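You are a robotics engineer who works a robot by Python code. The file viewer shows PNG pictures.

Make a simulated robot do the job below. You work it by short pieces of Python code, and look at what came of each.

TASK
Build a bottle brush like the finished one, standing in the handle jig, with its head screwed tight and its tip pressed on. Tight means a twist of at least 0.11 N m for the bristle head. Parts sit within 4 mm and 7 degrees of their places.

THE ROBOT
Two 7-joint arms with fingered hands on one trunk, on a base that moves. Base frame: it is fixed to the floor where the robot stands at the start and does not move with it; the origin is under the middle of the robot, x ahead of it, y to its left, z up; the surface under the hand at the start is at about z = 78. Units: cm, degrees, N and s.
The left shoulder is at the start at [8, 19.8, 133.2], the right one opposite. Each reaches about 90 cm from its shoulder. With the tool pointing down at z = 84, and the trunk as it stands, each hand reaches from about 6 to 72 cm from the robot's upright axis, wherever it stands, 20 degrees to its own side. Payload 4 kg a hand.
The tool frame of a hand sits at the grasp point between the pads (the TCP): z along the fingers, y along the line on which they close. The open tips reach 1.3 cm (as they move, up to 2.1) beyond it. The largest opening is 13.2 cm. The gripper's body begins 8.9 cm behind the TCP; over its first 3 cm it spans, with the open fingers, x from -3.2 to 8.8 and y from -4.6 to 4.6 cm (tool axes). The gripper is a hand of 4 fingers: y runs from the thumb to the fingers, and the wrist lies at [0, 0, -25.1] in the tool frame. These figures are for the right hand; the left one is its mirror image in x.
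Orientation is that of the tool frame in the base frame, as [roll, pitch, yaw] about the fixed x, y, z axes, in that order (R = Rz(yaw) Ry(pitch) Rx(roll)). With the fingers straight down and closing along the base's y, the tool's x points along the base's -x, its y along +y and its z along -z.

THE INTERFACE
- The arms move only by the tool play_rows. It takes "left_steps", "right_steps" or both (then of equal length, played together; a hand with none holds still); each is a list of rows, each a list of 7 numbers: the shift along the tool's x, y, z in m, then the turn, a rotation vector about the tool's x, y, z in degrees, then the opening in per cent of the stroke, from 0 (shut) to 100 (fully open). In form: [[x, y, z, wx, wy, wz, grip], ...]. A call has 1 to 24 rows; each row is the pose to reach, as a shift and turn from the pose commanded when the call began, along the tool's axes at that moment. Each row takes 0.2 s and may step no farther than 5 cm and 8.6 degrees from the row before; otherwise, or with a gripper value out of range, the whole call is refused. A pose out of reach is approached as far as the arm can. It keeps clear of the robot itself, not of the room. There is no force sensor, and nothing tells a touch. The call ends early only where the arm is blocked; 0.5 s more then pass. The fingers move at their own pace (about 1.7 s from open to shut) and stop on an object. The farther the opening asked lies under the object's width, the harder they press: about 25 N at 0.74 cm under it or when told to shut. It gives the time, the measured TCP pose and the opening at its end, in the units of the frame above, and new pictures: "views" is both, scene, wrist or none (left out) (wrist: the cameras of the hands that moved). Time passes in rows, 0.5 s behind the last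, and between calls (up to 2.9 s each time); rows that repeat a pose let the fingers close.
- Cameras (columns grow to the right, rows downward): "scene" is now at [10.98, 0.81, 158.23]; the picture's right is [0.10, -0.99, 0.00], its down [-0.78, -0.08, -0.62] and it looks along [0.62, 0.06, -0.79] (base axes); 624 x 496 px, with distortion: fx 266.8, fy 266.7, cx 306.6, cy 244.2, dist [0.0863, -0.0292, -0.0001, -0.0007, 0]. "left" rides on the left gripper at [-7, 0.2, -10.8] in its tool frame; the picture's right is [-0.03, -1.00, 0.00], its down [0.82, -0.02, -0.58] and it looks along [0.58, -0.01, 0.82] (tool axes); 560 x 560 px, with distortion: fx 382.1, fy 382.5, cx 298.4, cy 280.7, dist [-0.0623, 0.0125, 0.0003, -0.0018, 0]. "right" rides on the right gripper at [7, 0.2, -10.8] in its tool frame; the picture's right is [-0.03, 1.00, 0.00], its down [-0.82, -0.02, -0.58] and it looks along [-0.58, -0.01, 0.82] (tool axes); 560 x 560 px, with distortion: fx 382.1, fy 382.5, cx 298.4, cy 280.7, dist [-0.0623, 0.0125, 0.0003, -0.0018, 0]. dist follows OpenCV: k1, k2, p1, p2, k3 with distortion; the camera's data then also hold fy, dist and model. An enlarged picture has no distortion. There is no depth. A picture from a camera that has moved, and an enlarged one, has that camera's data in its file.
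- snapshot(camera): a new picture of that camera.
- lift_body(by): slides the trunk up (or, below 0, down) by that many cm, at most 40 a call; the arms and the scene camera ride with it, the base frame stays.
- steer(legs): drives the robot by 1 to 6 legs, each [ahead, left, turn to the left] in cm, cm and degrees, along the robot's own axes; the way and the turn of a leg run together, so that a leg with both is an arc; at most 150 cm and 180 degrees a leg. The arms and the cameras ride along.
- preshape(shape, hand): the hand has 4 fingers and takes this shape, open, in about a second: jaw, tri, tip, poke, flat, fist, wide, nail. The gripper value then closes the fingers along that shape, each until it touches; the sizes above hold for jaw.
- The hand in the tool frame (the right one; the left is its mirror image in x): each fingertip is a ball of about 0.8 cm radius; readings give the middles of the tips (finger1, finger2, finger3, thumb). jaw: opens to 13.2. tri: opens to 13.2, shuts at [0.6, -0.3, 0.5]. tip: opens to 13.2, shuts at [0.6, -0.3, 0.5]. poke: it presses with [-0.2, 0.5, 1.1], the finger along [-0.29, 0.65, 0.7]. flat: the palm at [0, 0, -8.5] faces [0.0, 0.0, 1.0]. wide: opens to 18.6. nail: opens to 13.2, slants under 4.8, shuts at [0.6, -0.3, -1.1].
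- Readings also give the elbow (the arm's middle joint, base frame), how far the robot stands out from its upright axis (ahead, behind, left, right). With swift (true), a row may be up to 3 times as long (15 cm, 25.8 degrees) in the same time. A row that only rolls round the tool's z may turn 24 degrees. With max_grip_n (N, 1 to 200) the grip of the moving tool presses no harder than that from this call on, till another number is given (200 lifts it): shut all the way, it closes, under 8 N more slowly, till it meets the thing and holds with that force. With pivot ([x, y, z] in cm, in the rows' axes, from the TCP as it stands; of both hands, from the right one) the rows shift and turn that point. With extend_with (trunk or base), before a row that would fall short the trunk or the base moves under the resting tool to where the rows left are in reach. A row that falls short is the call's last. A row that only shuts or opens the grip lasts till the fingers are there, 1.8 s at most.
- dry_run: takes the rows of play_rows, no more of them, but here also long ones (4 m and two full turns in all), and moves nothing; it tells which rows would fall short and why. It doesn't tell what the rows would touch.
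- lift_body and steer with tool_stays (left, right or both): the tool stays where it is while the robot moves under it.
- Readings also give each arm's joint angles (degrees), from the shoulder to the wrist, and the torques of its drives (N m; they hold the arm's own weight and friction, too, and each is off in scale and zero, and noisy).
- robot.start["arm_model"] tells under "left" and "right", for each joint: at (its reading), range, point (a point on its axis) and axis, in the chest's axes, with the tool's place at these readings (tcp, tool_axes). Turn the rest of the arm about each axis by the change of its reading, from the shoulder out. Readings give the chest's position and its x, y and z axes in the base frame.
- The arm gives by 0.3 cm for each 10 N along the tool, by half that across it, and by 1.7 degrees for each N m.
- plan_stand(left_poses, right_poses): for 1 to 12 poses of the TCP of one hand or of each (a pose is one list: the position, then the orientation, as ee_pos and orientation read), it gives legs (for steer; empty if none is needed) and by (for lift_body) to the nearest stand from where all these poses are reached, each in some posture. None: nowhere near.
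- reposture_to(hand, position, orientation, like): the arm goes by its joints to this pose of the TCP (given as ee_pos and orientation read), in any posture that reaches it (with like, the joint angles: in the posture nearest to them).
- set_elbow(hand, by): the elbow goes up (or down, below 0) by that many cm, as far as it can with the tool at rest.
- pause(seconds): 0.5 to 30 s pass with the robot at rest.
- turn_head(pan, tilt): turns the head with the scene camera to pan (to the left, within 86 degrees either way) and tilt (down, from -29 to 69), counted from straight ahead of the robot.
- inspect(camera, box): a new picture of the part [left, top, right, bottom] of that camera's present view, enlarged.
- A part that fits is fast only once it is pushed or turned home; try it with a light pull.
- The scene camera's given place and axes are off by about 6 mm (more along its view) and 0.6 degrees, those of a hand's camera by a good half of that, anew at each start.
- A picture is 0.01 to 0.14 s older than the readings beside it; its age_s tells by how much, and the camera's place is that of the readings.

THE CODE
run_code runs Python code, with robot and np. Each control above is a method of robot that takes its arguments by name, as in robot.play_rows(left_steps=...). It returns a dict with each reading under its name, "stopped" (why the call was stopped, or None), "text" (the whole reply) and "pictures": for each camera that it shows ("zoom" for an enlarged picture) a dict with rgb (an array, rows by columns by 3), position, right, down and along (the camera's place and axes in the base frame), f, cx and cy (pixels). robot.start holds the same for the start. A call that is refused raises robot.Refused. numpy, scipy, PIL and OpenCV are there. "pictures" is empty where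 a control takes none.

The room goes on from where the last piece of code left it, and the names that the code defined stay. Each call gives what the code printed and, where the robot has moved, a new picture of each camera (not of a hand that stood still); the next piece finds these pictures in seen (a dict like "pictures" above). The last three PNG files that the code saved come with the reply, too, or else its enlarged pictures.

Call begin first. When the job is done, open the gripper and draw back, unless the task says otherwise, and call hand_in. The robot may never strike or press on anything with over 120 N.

Request:
begin()

```text
The code runs in /workdir/runs/start0.
time: 0.0
left_ee_pos: [33.56, 19.56, 98.92]
left_orientation: [180.0, 0.0, -180.0]
left_opening: 13.2
left_shape: jaw
left_fingertips: [[-1.8, 7.41, 0.48], [1.84, 7.37, 0.47], [1.84, -7.4, 0.47], [-1.79, -7.41, 0.51]]
left_joint angles: [-0.6, -63.8, 95.1, 85.9, 108.8, 160.7, -160.7]
left_joint torques: [0.81, 2.77, 10.6, 6.21, 0.1, -0.03, 0.13]
left_elbow: [4.75, 19.82, 113.35]
right_ee_pos: [36.7, -12.91, 98.91]
right_orientation: [-180.0, 0.0, 179.9]
right_opening: 13.21
right_shape: jaw
right_fingertips: [[1.75, 7.42, 0.61], [-1.82, 7.44, 0.52], [-1.83, -7.41, 0.58], [1.88, -7.35, 0.52]]
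right_joint angles: [-13.4, -52.1, 94.4, 75.7, 105.8, 163.9, 29.3]
right_joint torques: [-0.2, 2.83, 10.75, 5.18, -0.05, 0.04, 0.07]
right_elbow: [8.67, -19.82, 113.2]
trunk travel left (down, up): [-74.2, 9.8]
robot x, y, heading: [-0.11, -0.16, 0.3]
stands out: [43.1, 27.5, 27.8, 29.3]
chest position: [0.07, 0.01, 133.29]
chest axes: [[1.0, 0.0, -0.0007], [0.0, 1.0, -0.0001], [0.0007, 0.0001, 1.0]]
head pan, tilt: [5.8, 51.7]
at 0 s; pictures: scene, right, left
```

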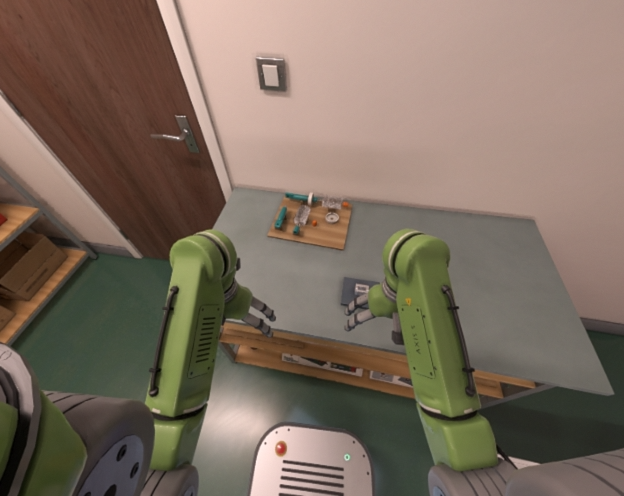

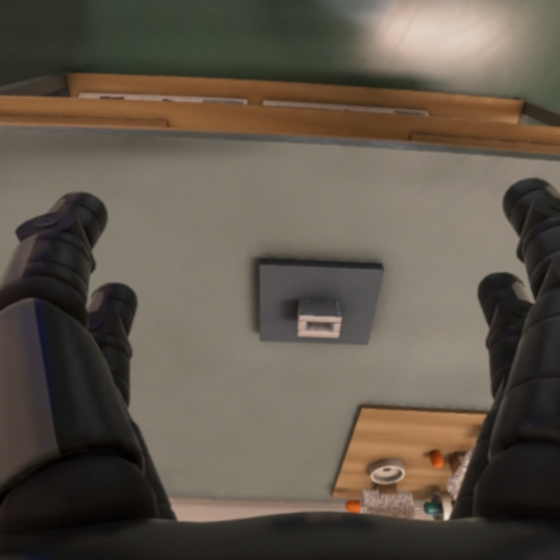

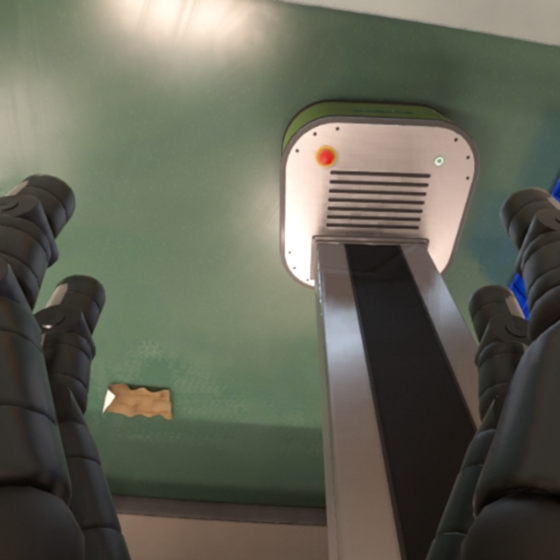

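```python
from PIL import Image
import json
print(robot.start.keys())
print(json.dumps(robot.start['arm_model'],default=str))
r=robot.inspect(camera='scene',box=[260,175,364,258])
Image.fromarray(r['pictures']['zoom']['rgb']).save('a.png')
print(r['text'])
print({k:v for k,v in r['pictures']['zoom'].items() if k!='rgb'})
r=robot.inspect(camera='right',box=[240,230,400,390])
Image.fromarray(r['pictures']['zoom']['rgb']).save('b.png')
r=robot.inspect(camera='right',box=[320,380,500,560])
Image.fromarray(r['pictures']['zoom']['rgb']).save('c.png')
```

```text
dict_keys(['stopped', 'text', 'time', 'left_ee_pos', 'left_orientation', 'left_opening', 'left_shape', 'left_fingertips', 'left_joint angles', 'left_joint torques', 'left_elbow', 'right_ee_pos', 'right_orientation', 'right_opening', 'right_shape', 'right_fingertips', 'right_joint angles', 'right_joint torques', 'right_elbow', 'trunk travel left (down, up)', 'robot x, y, heading', 'stands out', 'chest position', 'chest axes', 'head pan, tilt', 'pictures', 'arm_model'])
{"left": {"at": [-0.55, -63.82, 95.11, 85.95, 108.76, 160.73, -160.7], "range": [[-107.0, 107.0], [-66.0, 124.0], [-26.0, 95.0], [2.0, 147.0], [-164.0, 164.0], [-164.0, 164.0], [-172.0, 172.0]], "point": [[7.89, 19.74, 10.03], [7.9, 19.74, 0.02], [-7.16, 19.89, -7.4], [4.65, 19.77, -19.87], [14.98, 19.68, -18.6], [33.42, 19.5, -9.08], [33.42, 19.5, -16.08]], "axis": [[-0.0007, -0.0001, 1.0], [-0.0096, -1.0, -0.0001], [-0.0096, -1.0, -0.0001], [-0.0096, -1.0, -0.0001], [-0.8887, 0.0086, -0.4584], [-0.8177, 0.2863, 0.4994], [-0.0009, 0.0, 1.0]], "slides": [false, false, false, false, false, false, false], "tcp": [33.44, 19.5, -34.22], "tool_axes": [[-1.0, 0.0001, -0.0009], [0.0001, 1.0, 0.0], [0.0009, 0.0, -1.0]]}, "right": {"at": [-13.43, -52.11, 94.44, 75.73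, 105.84, 163.87, 29.27], "range": [[-107.0, 107.0], [-66.0, 124.0], [-26.0, 95.0], [2.0, 147.0], [-164.0, 164.0], [-164.0, 164.0], [-172.0, 172.0]], "point": [[7.89, -19.77, 10.02], [7.9, -19.76, 0.02], [-4.98, -22.84, -10.31], [8.62, -19.6, -20.28], [18.65, -17.2, -18.86], [36.44, -12.95, -9.08], [36.45, -12.94, -16.08]], "axis": [[0.0007, 0.0001, -1.0], [0.2323, -0.9726, 0.0001], [0.2323, -0.9726, 0.0001], [0.2323, -0.9726, 0.0001], [0.8579, 0.205, 0.4712], [0.756, 0.4235, -0.4991], [0.0012, 0.0004, -1.0]], "slides": [false, false, false, false, false, false, false], "tcp": [36.47, -12.94, -34.22], "tool_axes": [[-1.0, 0.0002, -0.0012], [0.0002, 1.0, 0.0004], [0.0012, 0.0004, -1.0]]}}
6.01 times; it has an f, cx and cy of its own
{'position': array([ 10.98,   0.81, 158.23]), 'right': array([ 0.1018, -0.9948,  0.    ]), 'down': array([-0.7816, -0.08  , -0.6187]), 'along': array([ 0.6155,  0.063 , -0.7856]), 'f': 1602.6, 'cx': 279.5, 'cy': 413.5, 'age_s': 0.034}
at 0 s; pictures: a.png, b.png, c.png
```

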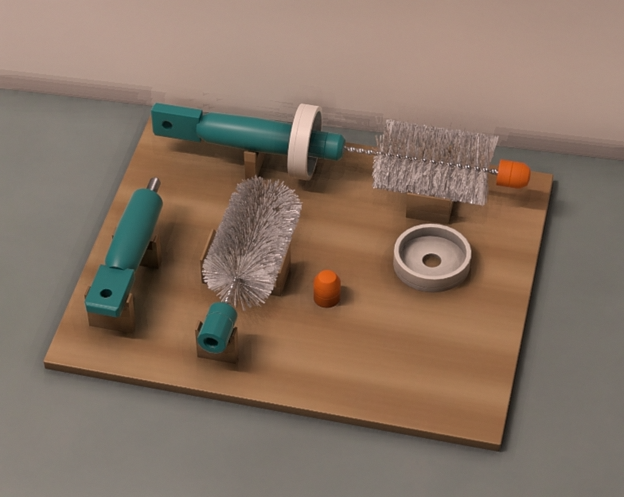

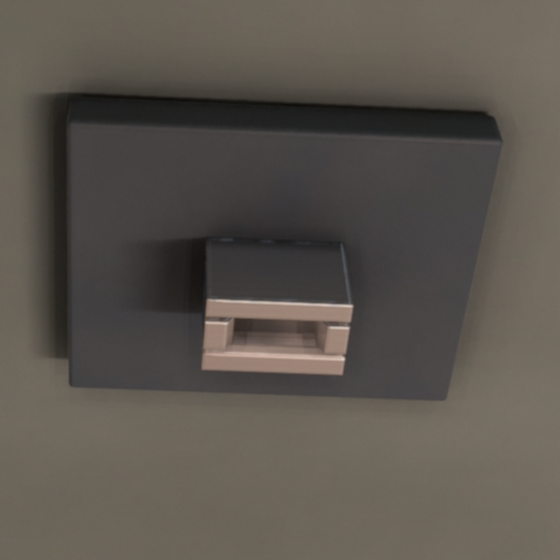

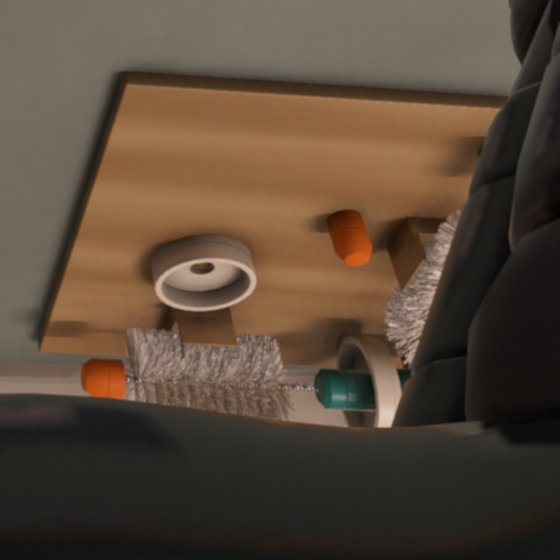

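```python
import cv2
from scipy.spatial.transform import Rotation as Rot
np.set_printoptions(precision=2,suppress=True,linewidth=160)
print({k:{kk:vv for kk,vv in v.items() if kk!='rgb'} for k,v in robot.start['pictures'].items()})
def ray(p,u,v):
    fx=p['f']; fy=p.get('fy',fx)
    if p.get('dist') is not None:
        K=np.array([[fx,0,p['cx']],[0,fy,p['cy']],[0,0,1.]])
        xy=cv2.undistortPoints(np.array([[[u,v]]],float),K,np.array(p['dist'],float))[0,0]
    else: xy=[(u-p['cx'])/fx,(v-p['cy'])/fy]
    d=xy[0]*np.array(p['right'])+xy[1]*np.array(p['down'])+np.array(p['along'])
    return np.array(p['position'],float),d/np.linalg.norm(d)
def atz(p,u,v,z):
    o,d=ray(p,u,v); return o+d*(z-o[2])/d[2]
def proj(p,X):
    X=np.atleast_2d(np.array(X,float))-np.array(p['position'])
    c=np.stack([X@np.array(p['right']),X@np.array(p['down']),X@np.array(p['along'])],1)
    fx=p['f']; fy=p.get('fy',fx)
    K=np.array([[fx,0,p['cx']],[0,fy,p['cy']],[0,0,1.]])
    dist=np.array(p['dist'],float) if p.get('dist') is not None else np.zeros(5)
    return cv2.projectPoints(c,np.zeros(3),np.zeros(3),K,dist)[0][:,0]
def tri(obs):
    A=np.zeros((3,3));b=np.zeros(3);rs=[]
    for p,u,v in obs:
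        o,d=ray(p,u,v);M=np.eye(3)-np.outer(d,d);A+=M;b+=M@o;rs.append((o,M))
    X=np.linalg.solve(A,b)
    return X,[float(np.linalg.norm(M@(X-o))) for o,M in rs]
def zoom(cam,box,name=None):
    p=robot.inspect(camera=cam,box=[int(b) for b in box])['pictures']['zoom']
    if name: Image.fromarray(p['rgb']).save(name)
    return p
S0=zoom('scene',[260,175,364,258])
R0j=zoom('right',[240,230,400,390])
R0t=zoom('right',[320,380,500,560])
S0j=zoom('scene',[320,255,424,338],'a.png')
print('board corner',tri([(S0,502,442),(R0t,125,84)]))
print('guard hole',tri([(S0,431,260),(R0t,201,268)]))
print('tip top',tri([(S0,327,275),(R0t,356,260)]))
for n,uv in dict(bl=(45,363),br=(502,442),tr=(553,174)).items(): print(n,atz(S0,*uv,79))
print(atz(R0j,276,335,83))
```

```text
{'scene': {'position': array([ 10.98,   0.81, 158.23]), 'right': array([ 0.1 , -0.99,  0.  ]), 'down': array([-0.78, -0.08, -0.62]), 'along': array([ 0.62,  0.06, -0.79]), 'f': 266.8, 'cx': 306.6, 'cy': 244.2, 'fy': 266.7, 'dist': array([ 0.09, -0.03, -0.  , -0.  ,  0.  ]), 'model': 'radial', 'age_s': 0.034}, 'right': {'position': array([ 29.77, -12.65, 109.59]), 'right': array([0.03, 1.  , 0.  ]), 'down': array([ 0.82, -0.02,  0.58]), 'along': array([ 0.58, -0.01, -0.82]), 'f': 382.1, 'cx': 298.4, 'cy': 280.7, 'fy': 382.5, 'dist': array([-0.06,  0.01,  0.  , -0.  ,  0.  ]), 'model': 'radial', 'age_s': 0.05}, 'left': {'position': array([ 40.73,  19.6 , 109.69]), 'right': array([ 0.03, -1.  ,  0.  ]), 'down': array([-0.82, -0.02,  0.58]), 'along': array([-0.58, -0.01, -0.82]), 'f': 382.1, 'cx': 298.4, 'cy': 280.7, 'fy': 382.5, 'dist': array([-0.06,  0.01,  0.  , -0.  ,  0.  ]), 'model': 'radial', 'age_s': 0.042}}
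board corner (array([70.97, -6.2 , 80.03]), [0.5961281926926147, 0.5961281926926204])
guard hole (array([85.85, -1.27, 80.13]), [0.5110472458229511, 0.5110472458229649])
tip top (array([82.13,  5.38, 81.84]), [0.48108084788730343, 0.48108084788730454])
bl [75.64 22.64 79.  ]
br [72.22 -6.8  79.  ]
tr [ 96.67 -10.03  79.  ]
[ 53.76 -11.31  83.  ]
at 0 s; pictures: a.png
```

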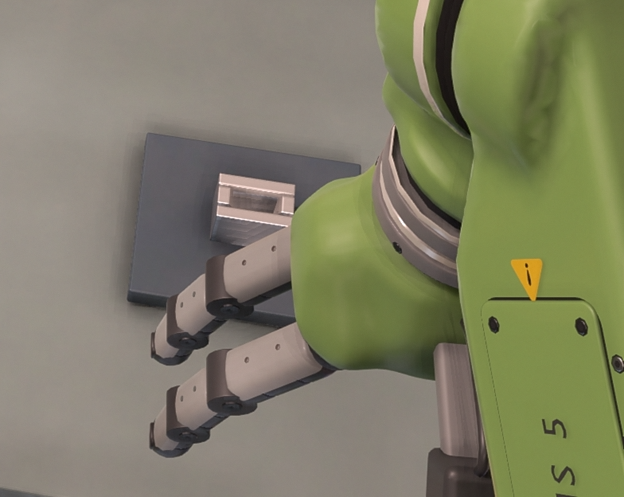

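```python
SC=robot.start['pictures']['scene']; RC=robot.start['pictures']['right']
for n,uv in dict(fr=(612,393),fl=(228,321),f2=(340,341),bl=(233,186),br=(534,218)).items(): print(n,atz(SC,*uv,78))
for uv in [(0,127),(280,138),(555,155)]: print(atz(RC,*uv,78))
for uv in [(262,445),(310,425),(365,445)]: print('base',atz(SC,*uv,30),atz(SC,*uv,20))
zoom('scene',[262,186,322,246],'a.png');zoom('scene',[300,186,360,246],'b.png');zoom('scene',[200,300,440,496],'c.png')
```

```text
fr [ 33.71 -75.19  78.  ]
fl [41.35 28.29 78.  ]
f2 [38.66 -6.27 78.  ]
bl [104.07  44.1   78.  ]
br [ 96.15 -81.05  78.  ]
[ 36.13 -37.04  78.  ]
[ 37.95 -14.32  78.  ]
[39.61  8.86 78.  ]
base [14.37 17.93 30.  ] [14.63 19.26 20.  ]
base [22.08  0.58 30.  ] [22.94  0.56 20.  ]
base [ 18.33 -20.48  30.  ] [ 18.9  -22.14  20.  ]
at 0 s; pictures: a.png, b.png, c.png
```

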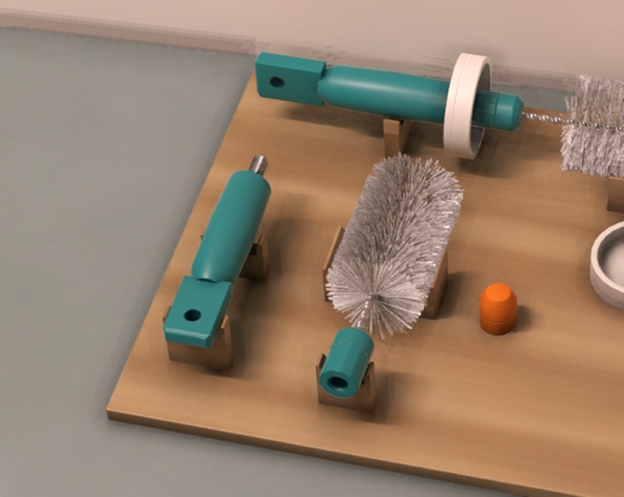

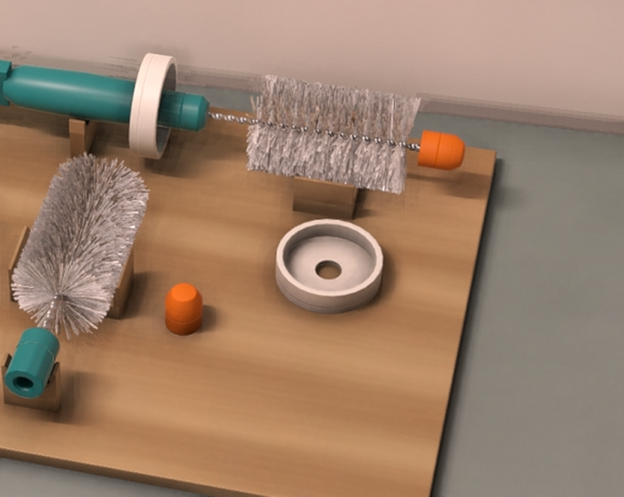

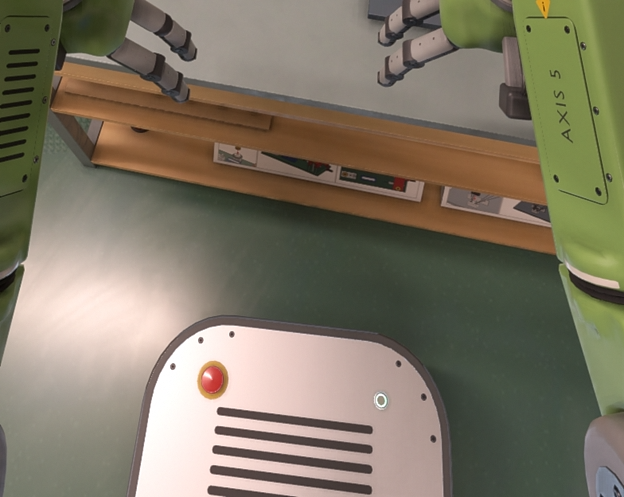

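```python
LC=robot.start['pictures']['left']
print('button',tri([(SC,281,448),(LC,326,156)]))
print('led',tri([(SC,347,457),(LC,439,160)]))
zb=tri([(SC,281,448),(LC,326,156)])[0][2]
print('front',atz(LC,380,117,zb),atz(LC,380,102,5), atz(SC,310,425,zb))
# shelf front left corner
print('shelf corner',tri([(SC,235,362),(RC,522,100)]))
print('paper corner',tri([(SC,282,361),(RC,427,112)]))
def Rm(o): return Rot.from_euler('xyz',o,degrees=True).as_matrix()
def eul(R): return Rot.from_matrix(R).as_euler('xyz',degrees=True)
print(robot.plan_stand(left_poses=[[84,19,83,180,0,180]]))
print(robot.plan_stand(right_poses=[[86,-1,80,180,0,180]]))
Rf=Rot.from_euler('y',-90,degrees=True).as_matrix()@Rm([180,0,180])
print(Rf,eul(Rf))
print(robot.plan_stand(left_poses=[[84,19,83,180,0,180],[54,-11,89,*eul(Rf)]]))
```

```text
button (array([14.1 , 11.91, 22.1 ]), [0.6681808537919867, 0.6681808537919891])
led (array([ 14.07, -14.3 ,  22.09]), [0.48468974919926194, 0.4846897491992594])
front [22.75  1.25 22.1 ] [22.9  -1.83  5.  ] [22.76  0.56 22.1 ]
shelf corner (array([46.57, 41.59, 10.51]), [0.4754892679214331, 0.4754892679214269])
paper corner (array([48.47, 17.24, 14.07]), [0.606582461600135, 0.606582461600138])
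{'stopped': None, 'text': 'legs: [[15.0, 7.5, 0.0], [0.0, 0.0, -30.0]]\nby: -20.0', 'legs': [[15.0, 7.5, 0.0], [0.0, 0.0, -30.0]], 'by': -20.0, 'pictures': {}}
{'stopped': None, 'text': 'legs: [[15.0, 7.5, 0.0], [0.0, 0.0, 60.0]]\nby: -20.0', 'legs': [[15.0, 7.5, 0.0], [0.0, 0.0, 60.0]], 'by': -20.0, 'pictures': {}}
solution.py:74: UserWarning: Gimbal lock detected. Setting third angle to zero since it is not possible to uniquely determine all angles.
[[-0. -0.  1.]
 [ 0.  1.  0.]
 [-1.  0. -0.]] [-0. 90.  0.]
{'stopped': None, 'text': 'legs: [[15.0, 7.5, 0.0], [0.0, 0.0, -30.0]]\nby: -20.0', 'legs': [[15.0, 7.5, 0.0], [0.0, 0.0, -30.0]], 'by': -20.0, 'pictures': {}}
at 0 s; pictures: scene
```

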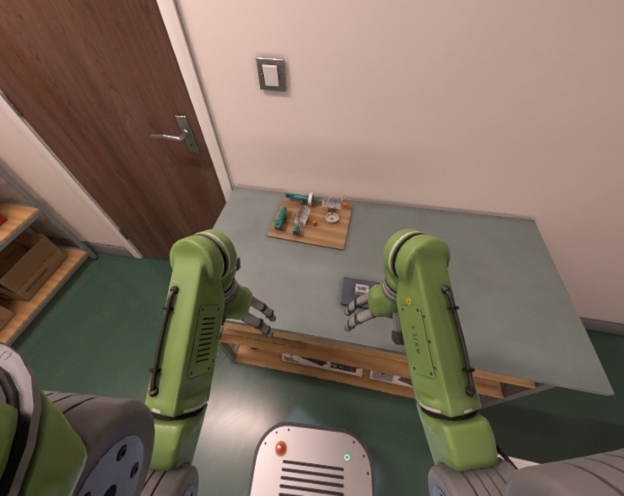

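```python
import warnings; warnings.filterwarnings('ignore')
ST=dict(robot.start)
def upd(r):
    global ST
    if 'left_ee_pos' in r or 'right_ee_pos' in r: ST.update({k:v for k,v in r.items()})
    return r
r=upd(robot.steer(legs=[[15,0,-4]]))
print(r['text'])
```

```text
time: 2.0
left_ee_pos: [49.91, 16.51, 98.82]
left_orientation: [-180.0, -0.2, 176.2]
left_opening: 13.2
left_shape: jaw
left_fingertips: [[-1.8, 7.41, 0.48], [1.84, 7.37, 0.47], [1.84, -7.4, 0.47], [-1.79, -7.41, 0.51]]
left_joint angles: [-0.6, -63.8, 95.2, 85.8, 108.7, 160.8, -160.7]
left_joint torques: [0.81, 2.25, 10.84, 6.09, 0.08, 0.03, 0.11]
left_elbow: [20.8, 19.03, 113.21]
right_ee_pos: [50.57, -15.9, 98.84]
right_orientation: [180.0, -0.1, 176.1]
right_opening: 13.21
right_shape: jaw
right_fingertips: [[1.75, 7.42, 0.61], [-1.82, 7.44, 0.52], [-1.83, -7.41, 0.58], [1.88, -7.35, 0.52]]
right_joint angles: [-13.4, -52.1, 94.4, 75.7, 105.8, 163.9, 29.3]
right_joint torques: [-0.04, 2.36, 11.05, 5.12, -0.04, 0.1, 0.06]
right_elbow: [22.21, -20.75, 112.7]
trunk travel left (down, up): [-74.2, 9.8]
robot x, y, heading: [14.91, -0.33, -3.6]
stands out: [43.3, 27.5, 27.8, 29.3]
chest position: [15.17, -0.46, 133.22]
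chest axes: [[0.9976, -0.0685, -0.0026], [0.0685, 0.9977, -0.0001], [0.0026, -0.0001, 1.0]]
head pan, tilt: [5.8, 51.7]
at 2 s; pictures: scene, right, left
```

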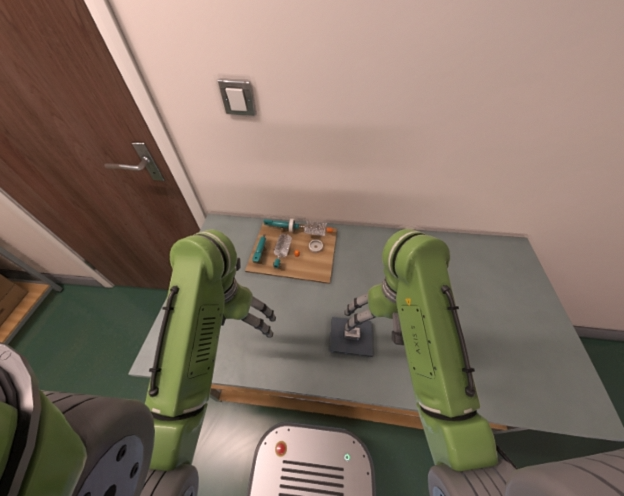

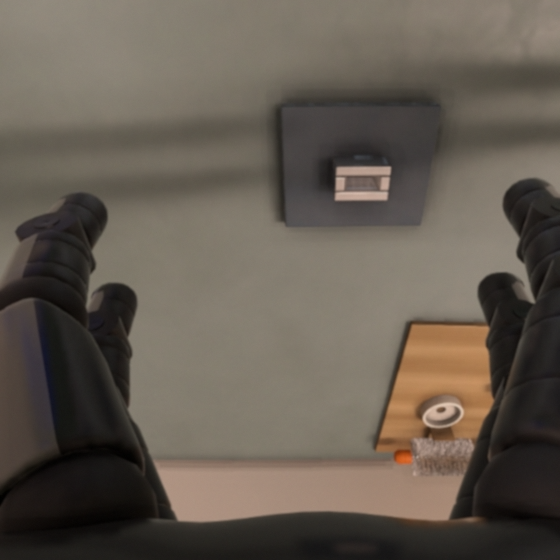

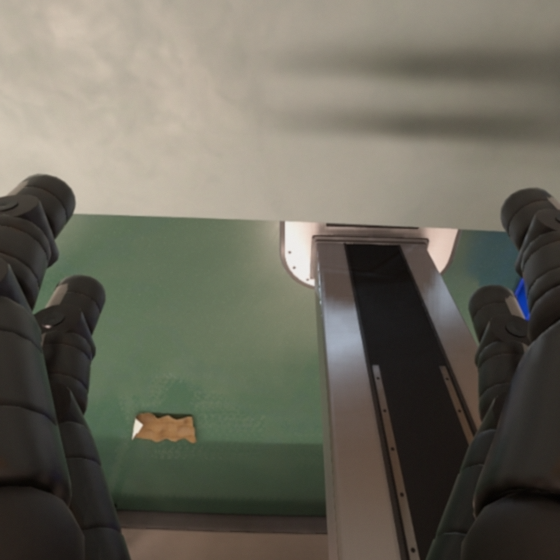

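```python
GR={'left':100,'right':100}
def pose(h): return np.array(ST[h+'_ee_pos'],float),Rm(ST[h+'_orientation'])
def Rz(a): return Rot.from_euler('z',a,degrees=True).as_matrix()
def Ry(a): return Rot.from_euler('y',a,degrees=True).as_matrix()
def Rx(a): return Rot.from_euler('x',a,degrees=True).as_matrix()
DOWN=np.diag([-1.,1,-1])
def rel(p0,R0,p,R,g):
    return [*(R0.T@(np.array(p)-p0)/100),*Rot.from_matrix(R0.T@R).as_rotvec(degrees=True),float(g)]
def path(p0,R0,p,R,v=4,w=7,ease=True):
    rv=Rot.from_matrix(R0.T@R).as_rotvec()
    n=max(1,int(np.ceil(max(np.linalg.norm(p-p0)/v,np.degrees(np.linalg.norm(rv))/w))))
    return [(p0+(p-p0)*s,R0@Rot.from_rotvec(rv*s).as_matrix()) for s in np.arange(1,n+1)/n]
def show(h=None):
    for k in ([h] if h else ['left','right']):
        print(k,'pos',ST[k+'_ee_pos'],'ori',ST[k+'_orientation'],'open',ST[k+'_opening'],'q',ST[k+'_joint angles'],'elb',ST[k+'_elbow'])
def play(h,rows,**kw):
    r=upd(robot.play_rows(**{h+'_steps':[list(map(float,x)) for x in rows]},**kw))
    GR[h]=rows[-1][6]
    if r['stopped']: print('STOPPED',r['stopped'])
    return r
def follow(h,pts,g=None,**kw):
    g=GR[h] if g is None else g
    p0,R0=pose(h)
    for i in range(0,len(pts),24):
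        ch=pts[i:i+24]
        r=play(h,[rel(p0,R0,p,R,g) for p,R in ch],**kw)
        if r['stopped']: print(r['text']); return r
        p0,R0=ch[-1]
    return r
def go(h,p=None,R=None,g=None,v=4,w=7,**kw):
    p0,R0=pose(h)
    p=p0 if p is None else np.array(p,float); R=R0 if R is None else R
    r=follow(h,path(p0,R0,p,R,v,w),g,**kw)
    p1,R1=pose(h)
    print(h,'at',p1,'err',p1-p,'rot err',Rot.from_matrix(R1@R.T).as_rotvec(degrees=True),'q',ST[h+'_joint angles'])
    return r
def dry(h,wps):
    p0,R0=pose(h)
    r=robot.dry_run(**{h+'_steps':[rel(p0,R0,np.array(p,float),R,GR[h]) for p,R in wps]})
    print(r['text']); return r
def snap(cam,name=None):
    r=robot.snapshot(camera=cam); p=r['pictures'][cam]
    if name: Image.fromarray(p['rgb']).save(name)
    return p
R1j=zoom('right',[270,85,450,265],'a.png')
dry('right',[([68,5,97],DOWN)])
dry('left',[([84,19,97],Rz(-4)@DOWN),([84,19,83],Rz(-4)@DOWN)])
dry('left',[([84,19,97],Rz(-4)@DOWN),([70,19,100],Rz(-4)@Ry(-90)@DOWN),([54,-11,97],Rz(-4)@Ry(-90)@DOWN),([54,-11,89],Rz(-4)@Ry(-90)@DOWN)])
```

```text
every row is in reach
right fingertips at the last pose, as now bent (base frame): [[66.0, 12.4, 96.6], [69.6, 12.4, 96.6], [69.6, -2.4, 96.6], [66.0, -2.4, 96.6]]
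every row is in reach
left fingertips at the last pose, as now bent (base frame): [[86.1, 26.3, 82.7], [82.5, 26.6, 82.7], [81.4, 11.8, 82.7], [85.0, 11.6, 82.7]]
left hand would fall short: row 2, 3 (row 2: joint 5 at its end (1 is at the shoulder); short by 5.5 cm and 35.0 degrees; another posture of the arm reaches the last pose; with extend_with the robot looks for a place from which the rows are in reach)
left fingertips at the last pose, as now bent (base frame): [[54.7, -3.5, 91.0], [54.7, -3.5, 87.4], [53.6, -18.3, 87.4], [53.6, -18.3, 91.0]]
at 2 s; pictures: scene, a.png
```

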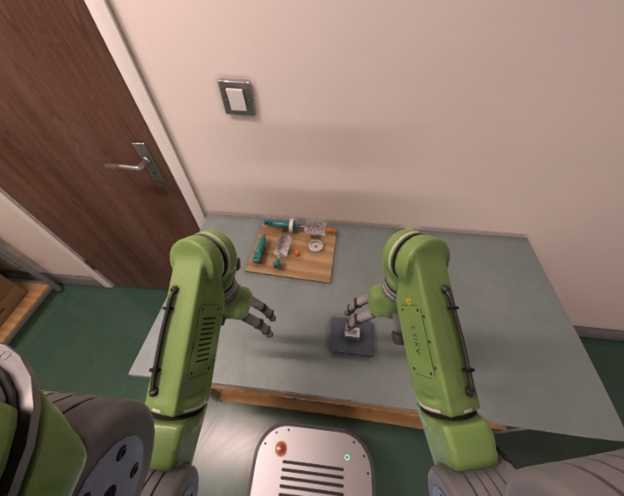

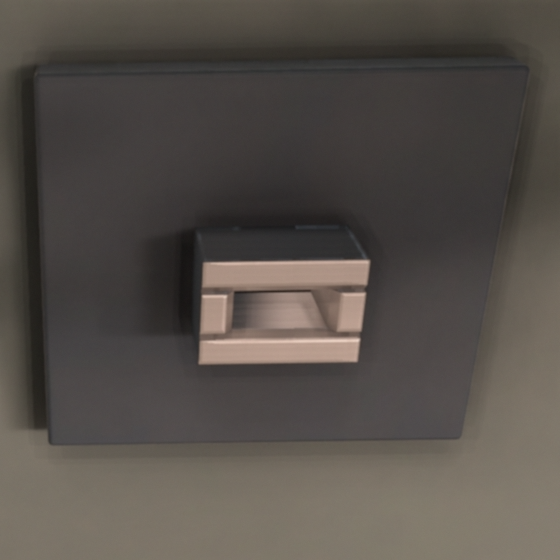

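```python
J0=[(207,300),(351,305),(343,374),(202,368)]; J1=[(202,262),(370,260),(359,361),(199,364)]
for a,b in zip(J0,J1): print('jig top',tri([(R0j,*a),(R1j,*b)]))
for a,b in zip([(69,123),(501,141),(448,400),(69,386)],[(35,76),(529,67),(462,438),(49,443)]): print('plate',tri([(R0j,*a),(R1j,*b)]))
go('right',[74,0,97],Rz(-4)@DOWN)
RA=snap('right')
RAz=zoom('right',[150,130,530,510],'a.png')
```

```text
jig top (array([ 53.18, -13.24,  82.15]), [0.09784955719041871, 0.09784955719042147])
jig top (array([53.53, -9.27, 82.08]), [0.04309212364807745, 0.04309212364808854])
jig top (array([56.12, -9.4 , 82.04]), [0.05688594767579948, 0.05688594767580468])
jig top (array([ 55.85, -13.42,  81.98]), [0.07588316675924224, 0.0758831667592486])
plate (array([ 49.21, -16.89,  79.33]), [0.10588306445921906, 0.10588306445921644])
plate (array([50.15, -5.04, 79.25]), [0.058682749185662894, 0.05868274918566207])
plate (array([60.15, -5.68, 79.11]), [0.07467891969300951, 0.07467891969301266])
plate (array([ 59.07, -17.7 ,  79.28]), [0.08073560240106063, 0.08073560240105918])
right at [73.98  0.1  97.08] err [-0.02  0.1   0.08] rot err [ 0.  -0.   0.1] q [-25.6, 32.1, 38.5, 35.5, 129.9, 134.6, 65.5]
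at 5 s; pictures: scene, right, a.png
```

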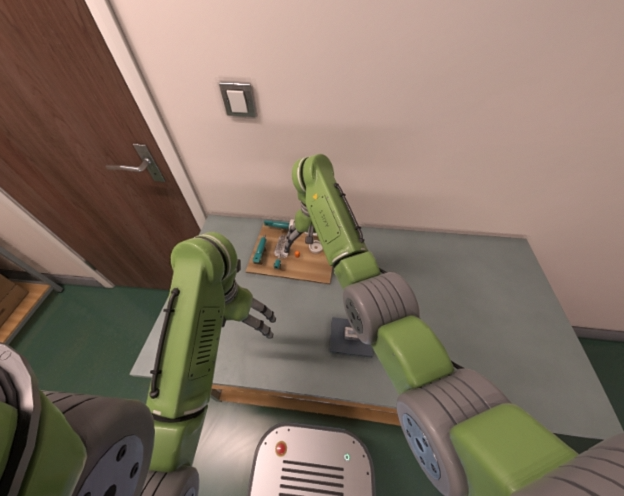

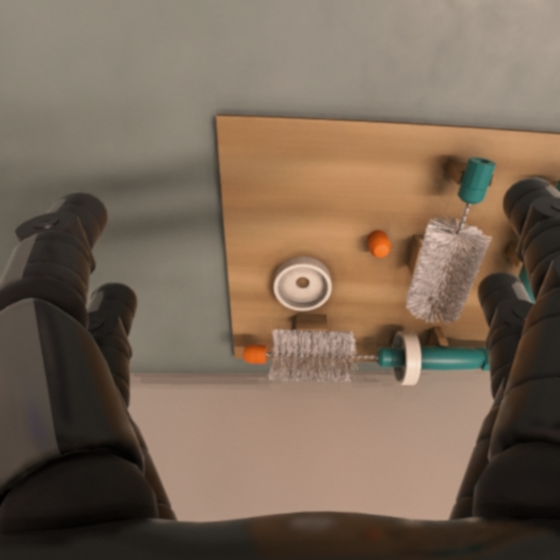

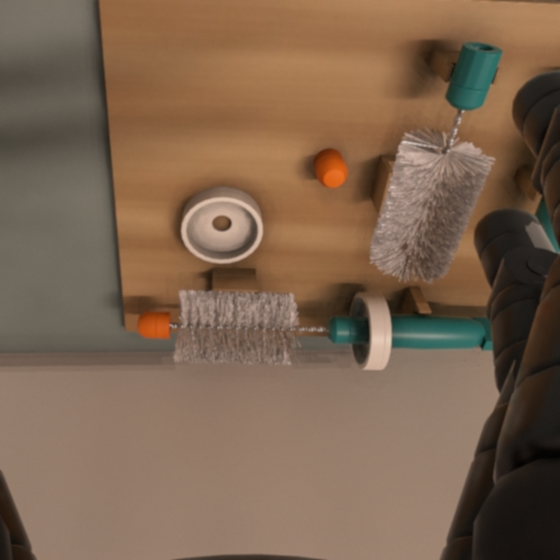

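```python
RA1=zoom('right',[235,235,395,395],'a.png')
RA2=zoom('right',[350,140,530,320],'b.png')
RA3=zoom('right',[350,290,490,430],'c.png')
```

```text
at 5 s; pictures: a.png, b.png, c.png
```

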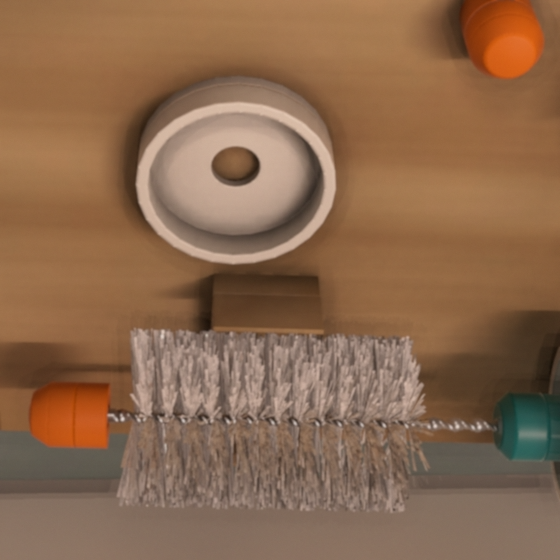

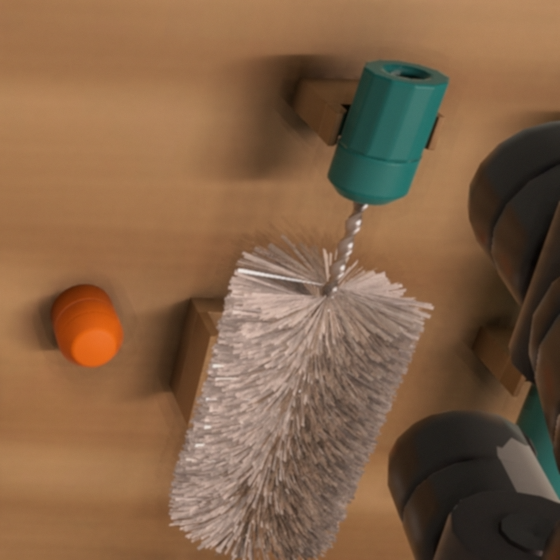

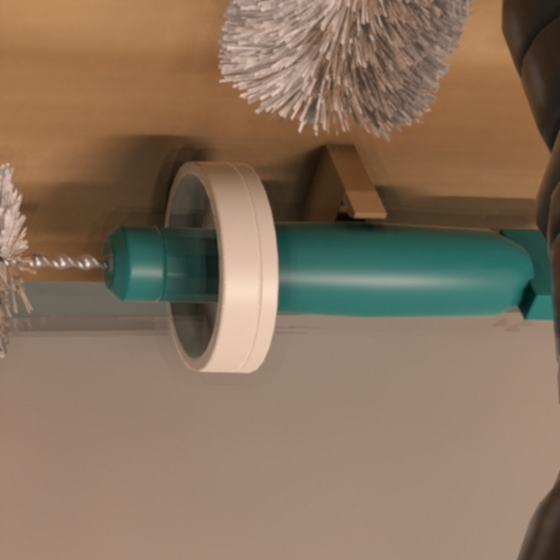

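```python
go('left',[52,33,100],Rz(-4)@DOWN)
go('right',[76,13,95],Rz(-4)@DOWN)
RB=snap('right')
RB1=zoom('right',[300,120,500,320],'a.png')
RB2=zoom('right',[170,110,370,310],'b.png')
RB3=zoom('right',[150,250,450,550],'c.png')
```

```text
left at [49.89 19.59 99.07] err [ -2.11 -13.41  -0.93] rot err [0.01 0.1  0.2 ] q [5.5, -63.7, 95.1, 85.2, 110.8, 158.5, -164.7]
right at [75.83 11.96 95.13] err [-0.17 -1.04  0.13] rot err [-0.09  0.21  0.  ] q [-35.0, 76.6, -6.9, 14.4, 148.6, 101.4, 93.6]
at 8 s; pictures: scene, right, left, a.png, b.png, c.png
```

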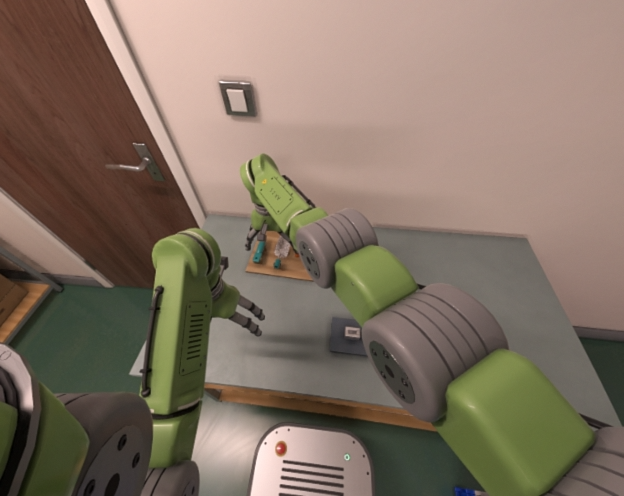

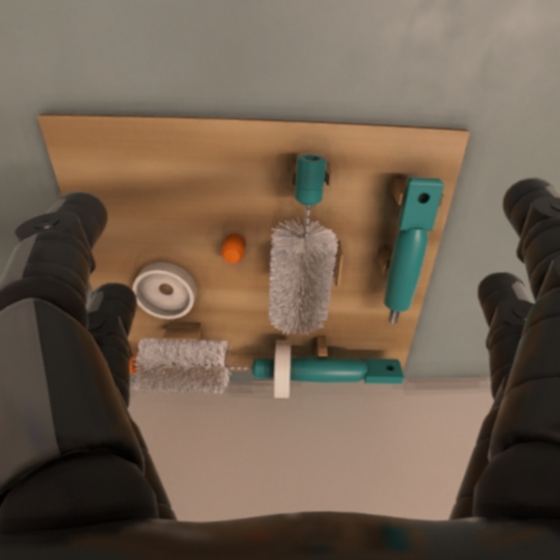

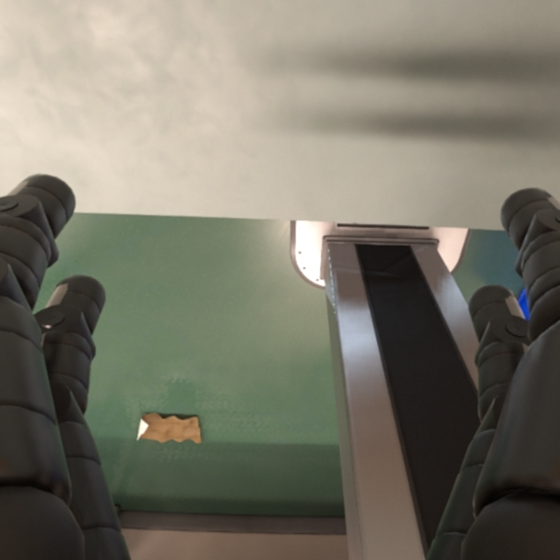

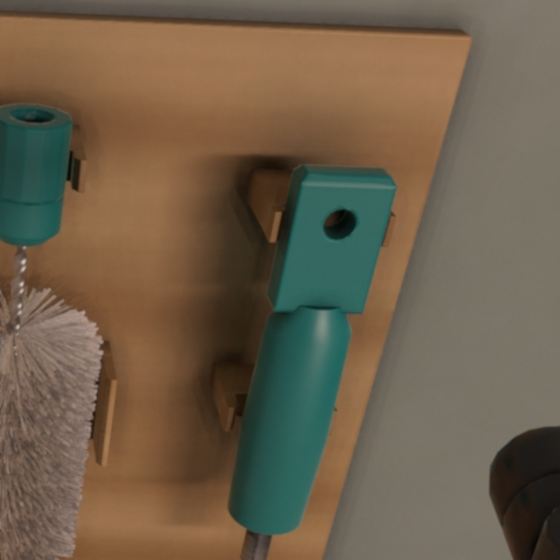

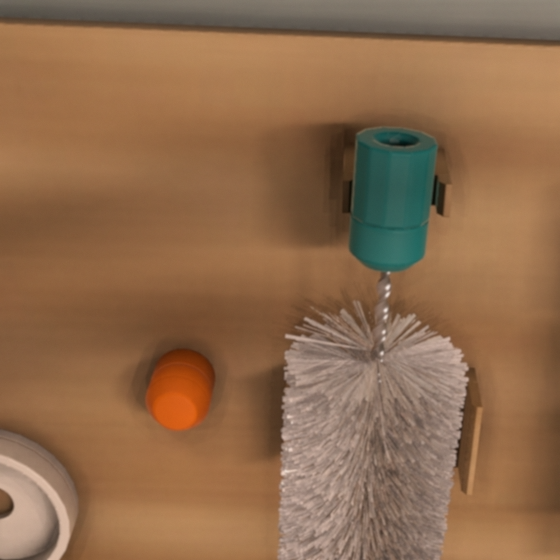

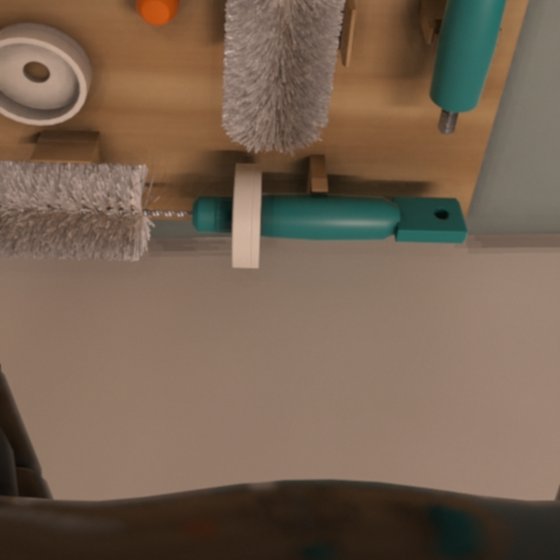

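```python
print('ferrule hole',tri([(RA2,409,72),(RB2,398,139)]))
print('wire into bristles',tri([(RA2,331,290),(RB2,380,355)]))
print('tip top',tri([(RA2,93,346),(RB2,175,411)]))
print('guard hole',tri([(RA1,236,165),(RB3,36,71)]))
print('board corner',tri([(RA,217,116),(RB,39,116)]))
print('tang hole',tri([(S0,105,293),(RB1,340,224)]))
print('model ferrule top',tri([(RA3,107,264),(RB3,193,213)]))
RB4=zoom('right',[340,240,440,340],'a.png')
RB5=zoom('right',[255,250,355,350],'b.png')
AM=robot.start['arm_model']
def fk(h,q,full=False):
    m=AM[h]; R=np.eye(3); t=np.zeros(3); pts=[]
    for i in range(7):
        a=np.array(m['axis'][i]);a=a/np.linalg.norm(a); p=np.array(m['point'][i])
        pts.append(R@p+t)
        Ri=Rot.from_rotvec(a*np.radians(q[i]-m['at'][i])).as_matrix()
        t=R@(p-Ri@p)+t; R=R@Ri
    P=R@np.array(m['tcp'])+t; RR=R@np.array(m['tool_axes']).T
    return (P,RR,pts) if full else (P,RR)
def chest(): return np.array(ST['chest position']),np.array(ST['chest axes']).T
for h in ['left','right']:
    c,C=chest();P,R=fk(h,ST[h+'_joint angles']);print(c+C@P,eul(C@R),ST[h+'_ee_pos'],ST[h+'_orientation'])
print(ST['text'])
```

```text
ferrule hole (array([76.51, 12.91, 81.74]), [0.04534519089890623, 0.04534519089890034])
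wire into bristles (array([82.1 , 12.03, 81.6 ]), [0.0337080765137511, 0.03370807651372097])
tip top (array([83.81,  6.16, 80.66]), [0.05571714908161402, 0.055717149081627136])
guard hole (array([87.53, -0.65, 79.04]), [0.03002528007579521, 0.030025280075787784])
board corner (array([72.64, -5.61, 78.39]), [0.07088380207526768, 0.07088380207527278])
tang hole (array([79.66, 19.62, 81.95]), [0.5048674151226054, 0.504867415122599])
model ferrule top (array([95.36,  6.  , 81.62]), [0.0012747352075590784, 0.0012747352075588522])
[49.87 19.41 99.09] [-179.98   -0.08  176.06] [50.02, 19.3, 98.96] [-180.0, -0.1, 176.2]
[75.7  12.04 95.21] [-179.95   -0.11  176.05] [75.83, 11.96, 95.13] [-179.9, -0.2, 176.0]
time: 7.8
left_ee_pos: [50.02, 19.3, 98.96]
left_orientation: [-180.0, -0.1, 176.2]
left_opening: 13.2
left_shape: jaw
left_fingertips: [[-1.8, 7.41, 0.48], [1.84, 7.37, 0.47], [1.84, -7.4, 0.47], [-1.79, -7.41, 0.51]]
left_joint angles: [5.3, -64.2, 96.0, 84.9, 110.4, 158.9, -164.9]
left_joint torques: [1.25, 3.24, 10.4, 5.89, 0.18, -0.09, 0.08]
left_elbow: [20.97, 18.56, 113.89]
right_ee_pos: [75.83, 11.96, 95.13]
right_orientation: [-179.9, -0.2, 176.0]
right_opening: 13.21
right_shape: jaw
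right_fingertips: [[1.75, 7.42, 0.61], [-1.82, 7.44, 0.52], [-1.83, -7.41, 0.58], [1.88, -7.35, 0.52]]
right_joint angles: [-35.0, 76.6, -6.9, 14.4, 148.6, 101.4, 93.6]
right_joint torques: [0.15, 15.02, 12.36, 5.41, 0.05, -0.02, 0.08]
right_elbow: [49.91, -3.28, 127.02]
right hand out of reach, approached as far as the arm can: row 4 (row 4: the arm is stretched; short by 0.8 cm and 0.0 degrees)
right joints allow a turn about the tool's z of: [80.0, -260.0]
trunk travel left (down, up): [-74.7, 9.3]
robot x, y, heading: [14.89, -0.33, -3.6]
stands out: [65.0, 27.5, 30.6, 29.1]
chest position: [15.02, -0.35, 133.46]
chest axes: [[0.9977, -0.0684, -0.002], [0.0684, 0.9977, -0.001], [0.0021, 0.0008, 1.0]]
head pan, tilt: [5.8, 51.7]
at 8 s; pictures: a.png, b.png
```

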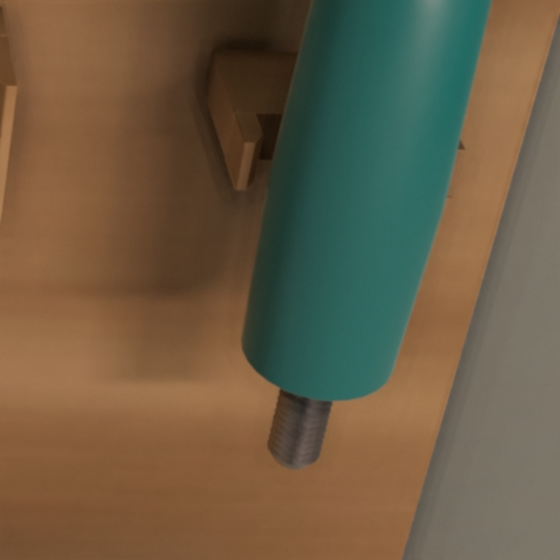

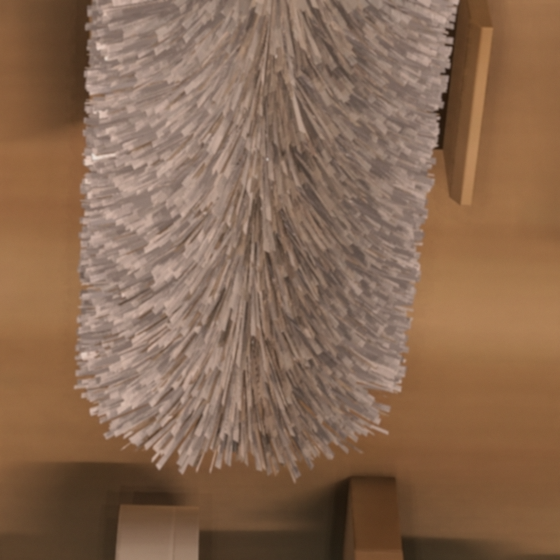

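```python
za=81.65
for n,uv in dict(t1=(304,183),t2=(396,186),t3=(364,313),t4=(273,310),hole=(340,224)).items(): print(n,atz(RB1,*uv,za+0.5))
print('tang end bottom edge',atz(RB1,300,166,za-.5),atz(RB1,386,169,za-.5))
print('shoulder L R',atz(RB4,242,343,za),atz(RB4,391,365,za),'stud end',atz(RB4,267,446,za),atz(RB4,321,450,za))
print('mid L R',atz(RB1,256,380,za),atz(RB1,340,385,za))
print('cradle2',atz(RB4,242,188,za-0.3),atz(RB4,250,140,za-0.3),'cradle 1',atz(RB1,273,241,za),atz(RB1,276,210,za))
print('ferrule L R',atz(RB2,356,138,za),atz(RB2,438,146,za),atz(RB2,350,232,za),atz(RB2,427,238,za),'end',atz(RB2,387,262,za))
print('hole L R',atz(RB2,378,138,za),atz(RB2,419,140,za))
print('ferrule cradle',atz(RB2,346,182,za),atz(RB2,346,212,za),atz(RB2,447,186,za),atz(RB2,446,215,za))
print('bristle L R',atz(RB2,285,355,za),atz(RB2,467,365,za),atz(RB5,78,375,za),atz(RB5,402,385,za))
print('bristle cradle',atz(RB2,478,405,za),atz(RB2,468,492,za))
print('MODEL')
for n,uv in dict(tipend=(30,414),tipbase=(108,415),b1=(128,417),b0=(420,424),fer=(497,427)).items(): print(n,atz(RA1,*uv,za))
for n,uv in dict(fer=(193,213),g_top=(234,215),g_bot=(261,215),tang0=(397,219),tang1=(463,220)).items(): print(n,atz(RB3,*uv,za))
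print('guard rim',atz(RA1,137,180,79.8),atz(RA1,336,182,79.8),atz(RA1,236,102,79.8),atz(RA1,236,263,79.8),'hole',atz(RA1,212,165,79),atz(RA1,260,165,79))
print('tip L R',atz(RB2,147,390,79.7),atz(RB2,214,390,79.7))
print('jig inner',[atz(R1j,*uv,82.05) for uv in [(231,290),(337,288),(335,335),(228,336)]])
```

```text
t1 [78.61 19.14 82.15]
t2 [78.88 21.31 82.15]
t3 [82.22 20.92 82.15]
t4 [81.92 18.61 82.15]
hole [79.72 20.08 82.15]
tang end bottom edge [78.57 19.28 81.15] [78.84 21.37 81.15]
shoulder L R [88.63 17.79 81.65] [89.25 19.98 81.65] stud end [90.66 18.23 81.65] [90.82 19.05 81.65]
mid L R [84.3  18.4  81.65] [84.67 20.69 81.65]
cradle2 [86.09 17.75 81.35] [85.3  17.84 81.35] cradle 1 [80.25 18.62 81.65] [79.44 18.64 81.65]
ferrule L R [76.47 11.95 81.65] [76.83 13.8  81.65] [78.7  11.59 81.65] [79.03 13.43 81.65] end [79.56 12.42 81.65]
hole L R [76.52 12.45 81.65] [76.65 13.38 81.65]
ferrule cradle [77.47 11.62 81.65] [78.2  11.54 81.65] [77.79 13.97 81.65] [78.49 13.91 81.65]
bristle L R [81.88  9.58 81.65] [82.61 14.27 81.65] [89.4   8.36 81.65] [90.04 13.13 81.65]
bristle cradle [83.86 14.52 81.65] [86.71 14.16 81.65]
MODEL
tipend [93.59 -6.97 81.65]
tipbase [93.84 -4.81 81.65]
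b1 [93.97 -4.27 81.65]
b0 [95.01  3.85 81.65]
fer [95.34  6.   81.65]
fer [95.34  6.01 81.65]
g_top [95.68  8.08 81.65]
g_bot [95.81  9.46 81.65]
tang0 [96.75 16.42 81.65]
tang1 [97.15 19.81 81.65]
guard rim [87.2  -3.23 79.8 ] [87.75  1.94 79.8 ] [85.03 -0.44 79.8 ] [90.23 -0.9  79.8 ] hole [87.47 -1.29 79.  ] [87.59 -0.02 79.  ]
tip L R [83.67  5.23 79.7 ] [83.85  7.15 79.7 ]
jig inner [array([ 53.95, -12.65,  82.05]), array([ 54.15, -10.07,  82.05]), array([ 55.35, -10.09,  82.05]), array([ 55.13, -12.75,  82.05])]
at 8 s; pictures: none, as the robot has not moved
```

```python
from scipy.optimize import least_squares
def ik(h,P,R,base=None,n=30,seed=0,q0=None,margin=2):
    if base is None: c,C=chest()
    else: c=np.array([base[0],base[1],base[3]]);C=Rz(base[2])
    Pl=C.T@(np.array(P)-c);Rl=C.T@R
    rg=np.array(AM[h]['range'],float);lo=rg[:,0]+margin;hi=rg[:,1]-margin;mid=(lo+hi)/2
    rs=np.random.RandomState(seed);out=[]
    for k in range(n):
        s=rs.uniform(lo,hi) if q0 is None else np.clip(q0,lo+.01,hi-.01)
        def f(q):
            p,r=fk(h,q)
            return np.r_[p-Pl,Rot.from_matrix(r@Rl.T).as_rotvec()*30,0.05*((q-mid)/(hi-mid))**3]
        z=least_squares(f,s,bounds=(lo,hi),max_nfev=60)
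        if np.linalg.norm(z.fun[:6])<0.1:
            if not any(np.abs(z.x-o).max()<25 for o in out): out.append(z.x)
        if q0 is not None: break
    return out
import time;t=time.time()
b=(14.9,-0.3,-3.6,133.3)
for h in ['left']:
  print('grasp',ik(h,[85.7,19.3,82],Rz(-7.8)@DOWN,b,n=10))
  for b in [(14.9,-0.3,-3.6,133.3),(0,-15,-4,133.3),(0,-15,-4,118),(-8,-25,-4,118)]:
    print(b,ik(h,[54.65,-11.4,86.2],Rz(-4.5)@Ry(-90)@DOWN,b,n=10))
print(time.time()-t)
```

```text
grasp []
(14.9, -0.3, -3.6, 133.3) [array([-75.35, -10.89,  14.86,  65.36,  57.89,  89.94,  -5.17]), array([ -75.36,  -12.36,   18.24,   62.96,  -69.12,  -90.01, -131.54])]
(0, -15, -4, 133.3) [array([-29.76, -17.17,  11.87,  74.83,  47.55,  40.83,  26.77]), array([ -29.8 ,  -19.27,   16.45,   71.77, -111.93,  -41.22, -131.19])]
(0, -15, -4, 118) [array([-29.76, -24.54,  14.68, 107.69,  94.79,  35.04, -24.76]), array([ -29.77,  -50.99,   63.94,   73.11,  -88.18,  -34.2 , -163.28]), array([-29.75, -13.45,  -6.59, 119.61, -64.27, -35.55, 170.  ])]
(-8, -25, -4, 118) [array([ -3.19, -38.31,  55.6 ,  72.49,  85.77,   3.12,   2.68]), array([ -3.17, -17.07,  14.16, 101.82, -14.04, -10.79, 109.25]), array([  -3.22,  -41.42,   62.02,   67.16, -127.96,   -4.03, -139.97])]
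6.232696533203125
at 8 s; pictures: none, as the robot has not moved
```

```python
for zc in [128,122,116]:
    b=(14.9,-0.3,-3.6,zc)
    print(zc,'grasp',ik('left',[85.7,19.3,82],Rz(-7.8)@DOWN,b,n=8))
b=(14.9,-0.3,-3.6,120)
for a,P in [(0,[85.7,19.3,92]),(30,[85,19.3,95]),(60,[85,15,97]),(90,[85,10,97]),(90,[75,0,97]),(90,[65,-11,95]),(90,[54.6,-11.4,95]),(90,[54.6,-11.4,86.2])]:
    print(a,P,ik('left',P,Rz(-7.8)@Ry(-a)@DOWN,b,n=8))
print('head',ik('left',[78,12.7,82],Rz(-8.5)@DOWN,b,n=8))
print('head on',ik('left',[54.65,-11.4,93],Rz(-45)@Ry(-90)@DOWN,b,n=8))
```

```text
128 grasp []
122 grasp [array([   3.97,   59.09,    3.75,   30.47,   37.76, -114.3 ,  119.59]), array([   3.96,   59.58,    2.26,   31.75,  142.02,  114.73, -136.15])]
116 grasp [array([   3.97,   56.48,   14.27,   30.61,   44.89, -126.67,  126.72]), array([   3.96,   57.11,   12.  ,   32.86,  134.48,  127.69, -143.68])]
0 [85.7, 19.3, 92] [array([   3.97,   57.95,   22.57,   25.95,   50.69, -135.44,  132.51]), array([   3.96,   58.11,   21.68,   27.  ,  128.9 ,  136.05, -149.26])]
30 [85, 19.3, 95] [array([   6.09,   12.49,   65.14,   44.51,   42.3 , -113.17,  118.47]), array([   6.09,   24.31,   35.36,   71.53,   50.31, -126.98,  127.2 ])]
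60 [85, 15, 97] [array([  2.23,  -7.95,  55.45,  78.1 ,  28.09, -77.85, 106.28])]
90 [85, 10, 97] [array([ -5.09, -36.77,  93.  ,  34.39, 126.56,   1.28, -37.2 ]), array([ -5.05, -15.33,  42.44,  81.75,   2.87, -21.88,  98.04])]
90 [75, 0, 97] [array([-27.16, -25.66,  40.42,  95.92, 120.81,  35.43, -53.19]), array([-27.13, -18.94,  28.4 , 103.95, -37.09, -37.53, 141.59])]
90 [65, -11, 95] [array([-55.2 , -15.55,  22.64, 103.5 ,  88.86,  63.15, -42.9 ]), array([-55.19,  -7.89,   8.26, 112.2 , -55.4 , -63.82, 169.15]), array([ -55.2 ,  -45.25,   78.33,   61.61,  -70.11,  -59.81, -170.  ])]
90 [54.6, -11.4, 95] [array([-74.53, -21.72,  22.56, 109.65,  72.54,  85.04, -46.29]), array([ -74.54,  -42.28,   58.48,   85.26,  -61.69,  -83.91, -167.94])]
90 [54.6, -11.4, 86.2] [array([-74.54, -18.18,  12.76, 100.62,  67.84,  83.51, -29.59]), array([ -74.55,  -23.69,   23.46,   93.92,  -64.6 ,  -83.46, -159.88]), array([ -74.55,  -38.3 ,   52.46,   72.76,  -67.02,  -83.44, -152.71])]
head [array([  -2.95,   23.21,   51.96,   27.78,   46.56, -129.3 ,  134.61])]
head on [array([ -40.75,  -64.  ,   59.95,   95.81, -160.1 ,    2.21, -110.97]), array([-40.69, -38.25,  18.66, 122.28,   6.89, -14.71,  90.61])]
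at 8 s; pictures: none, as the robot has not moved
```

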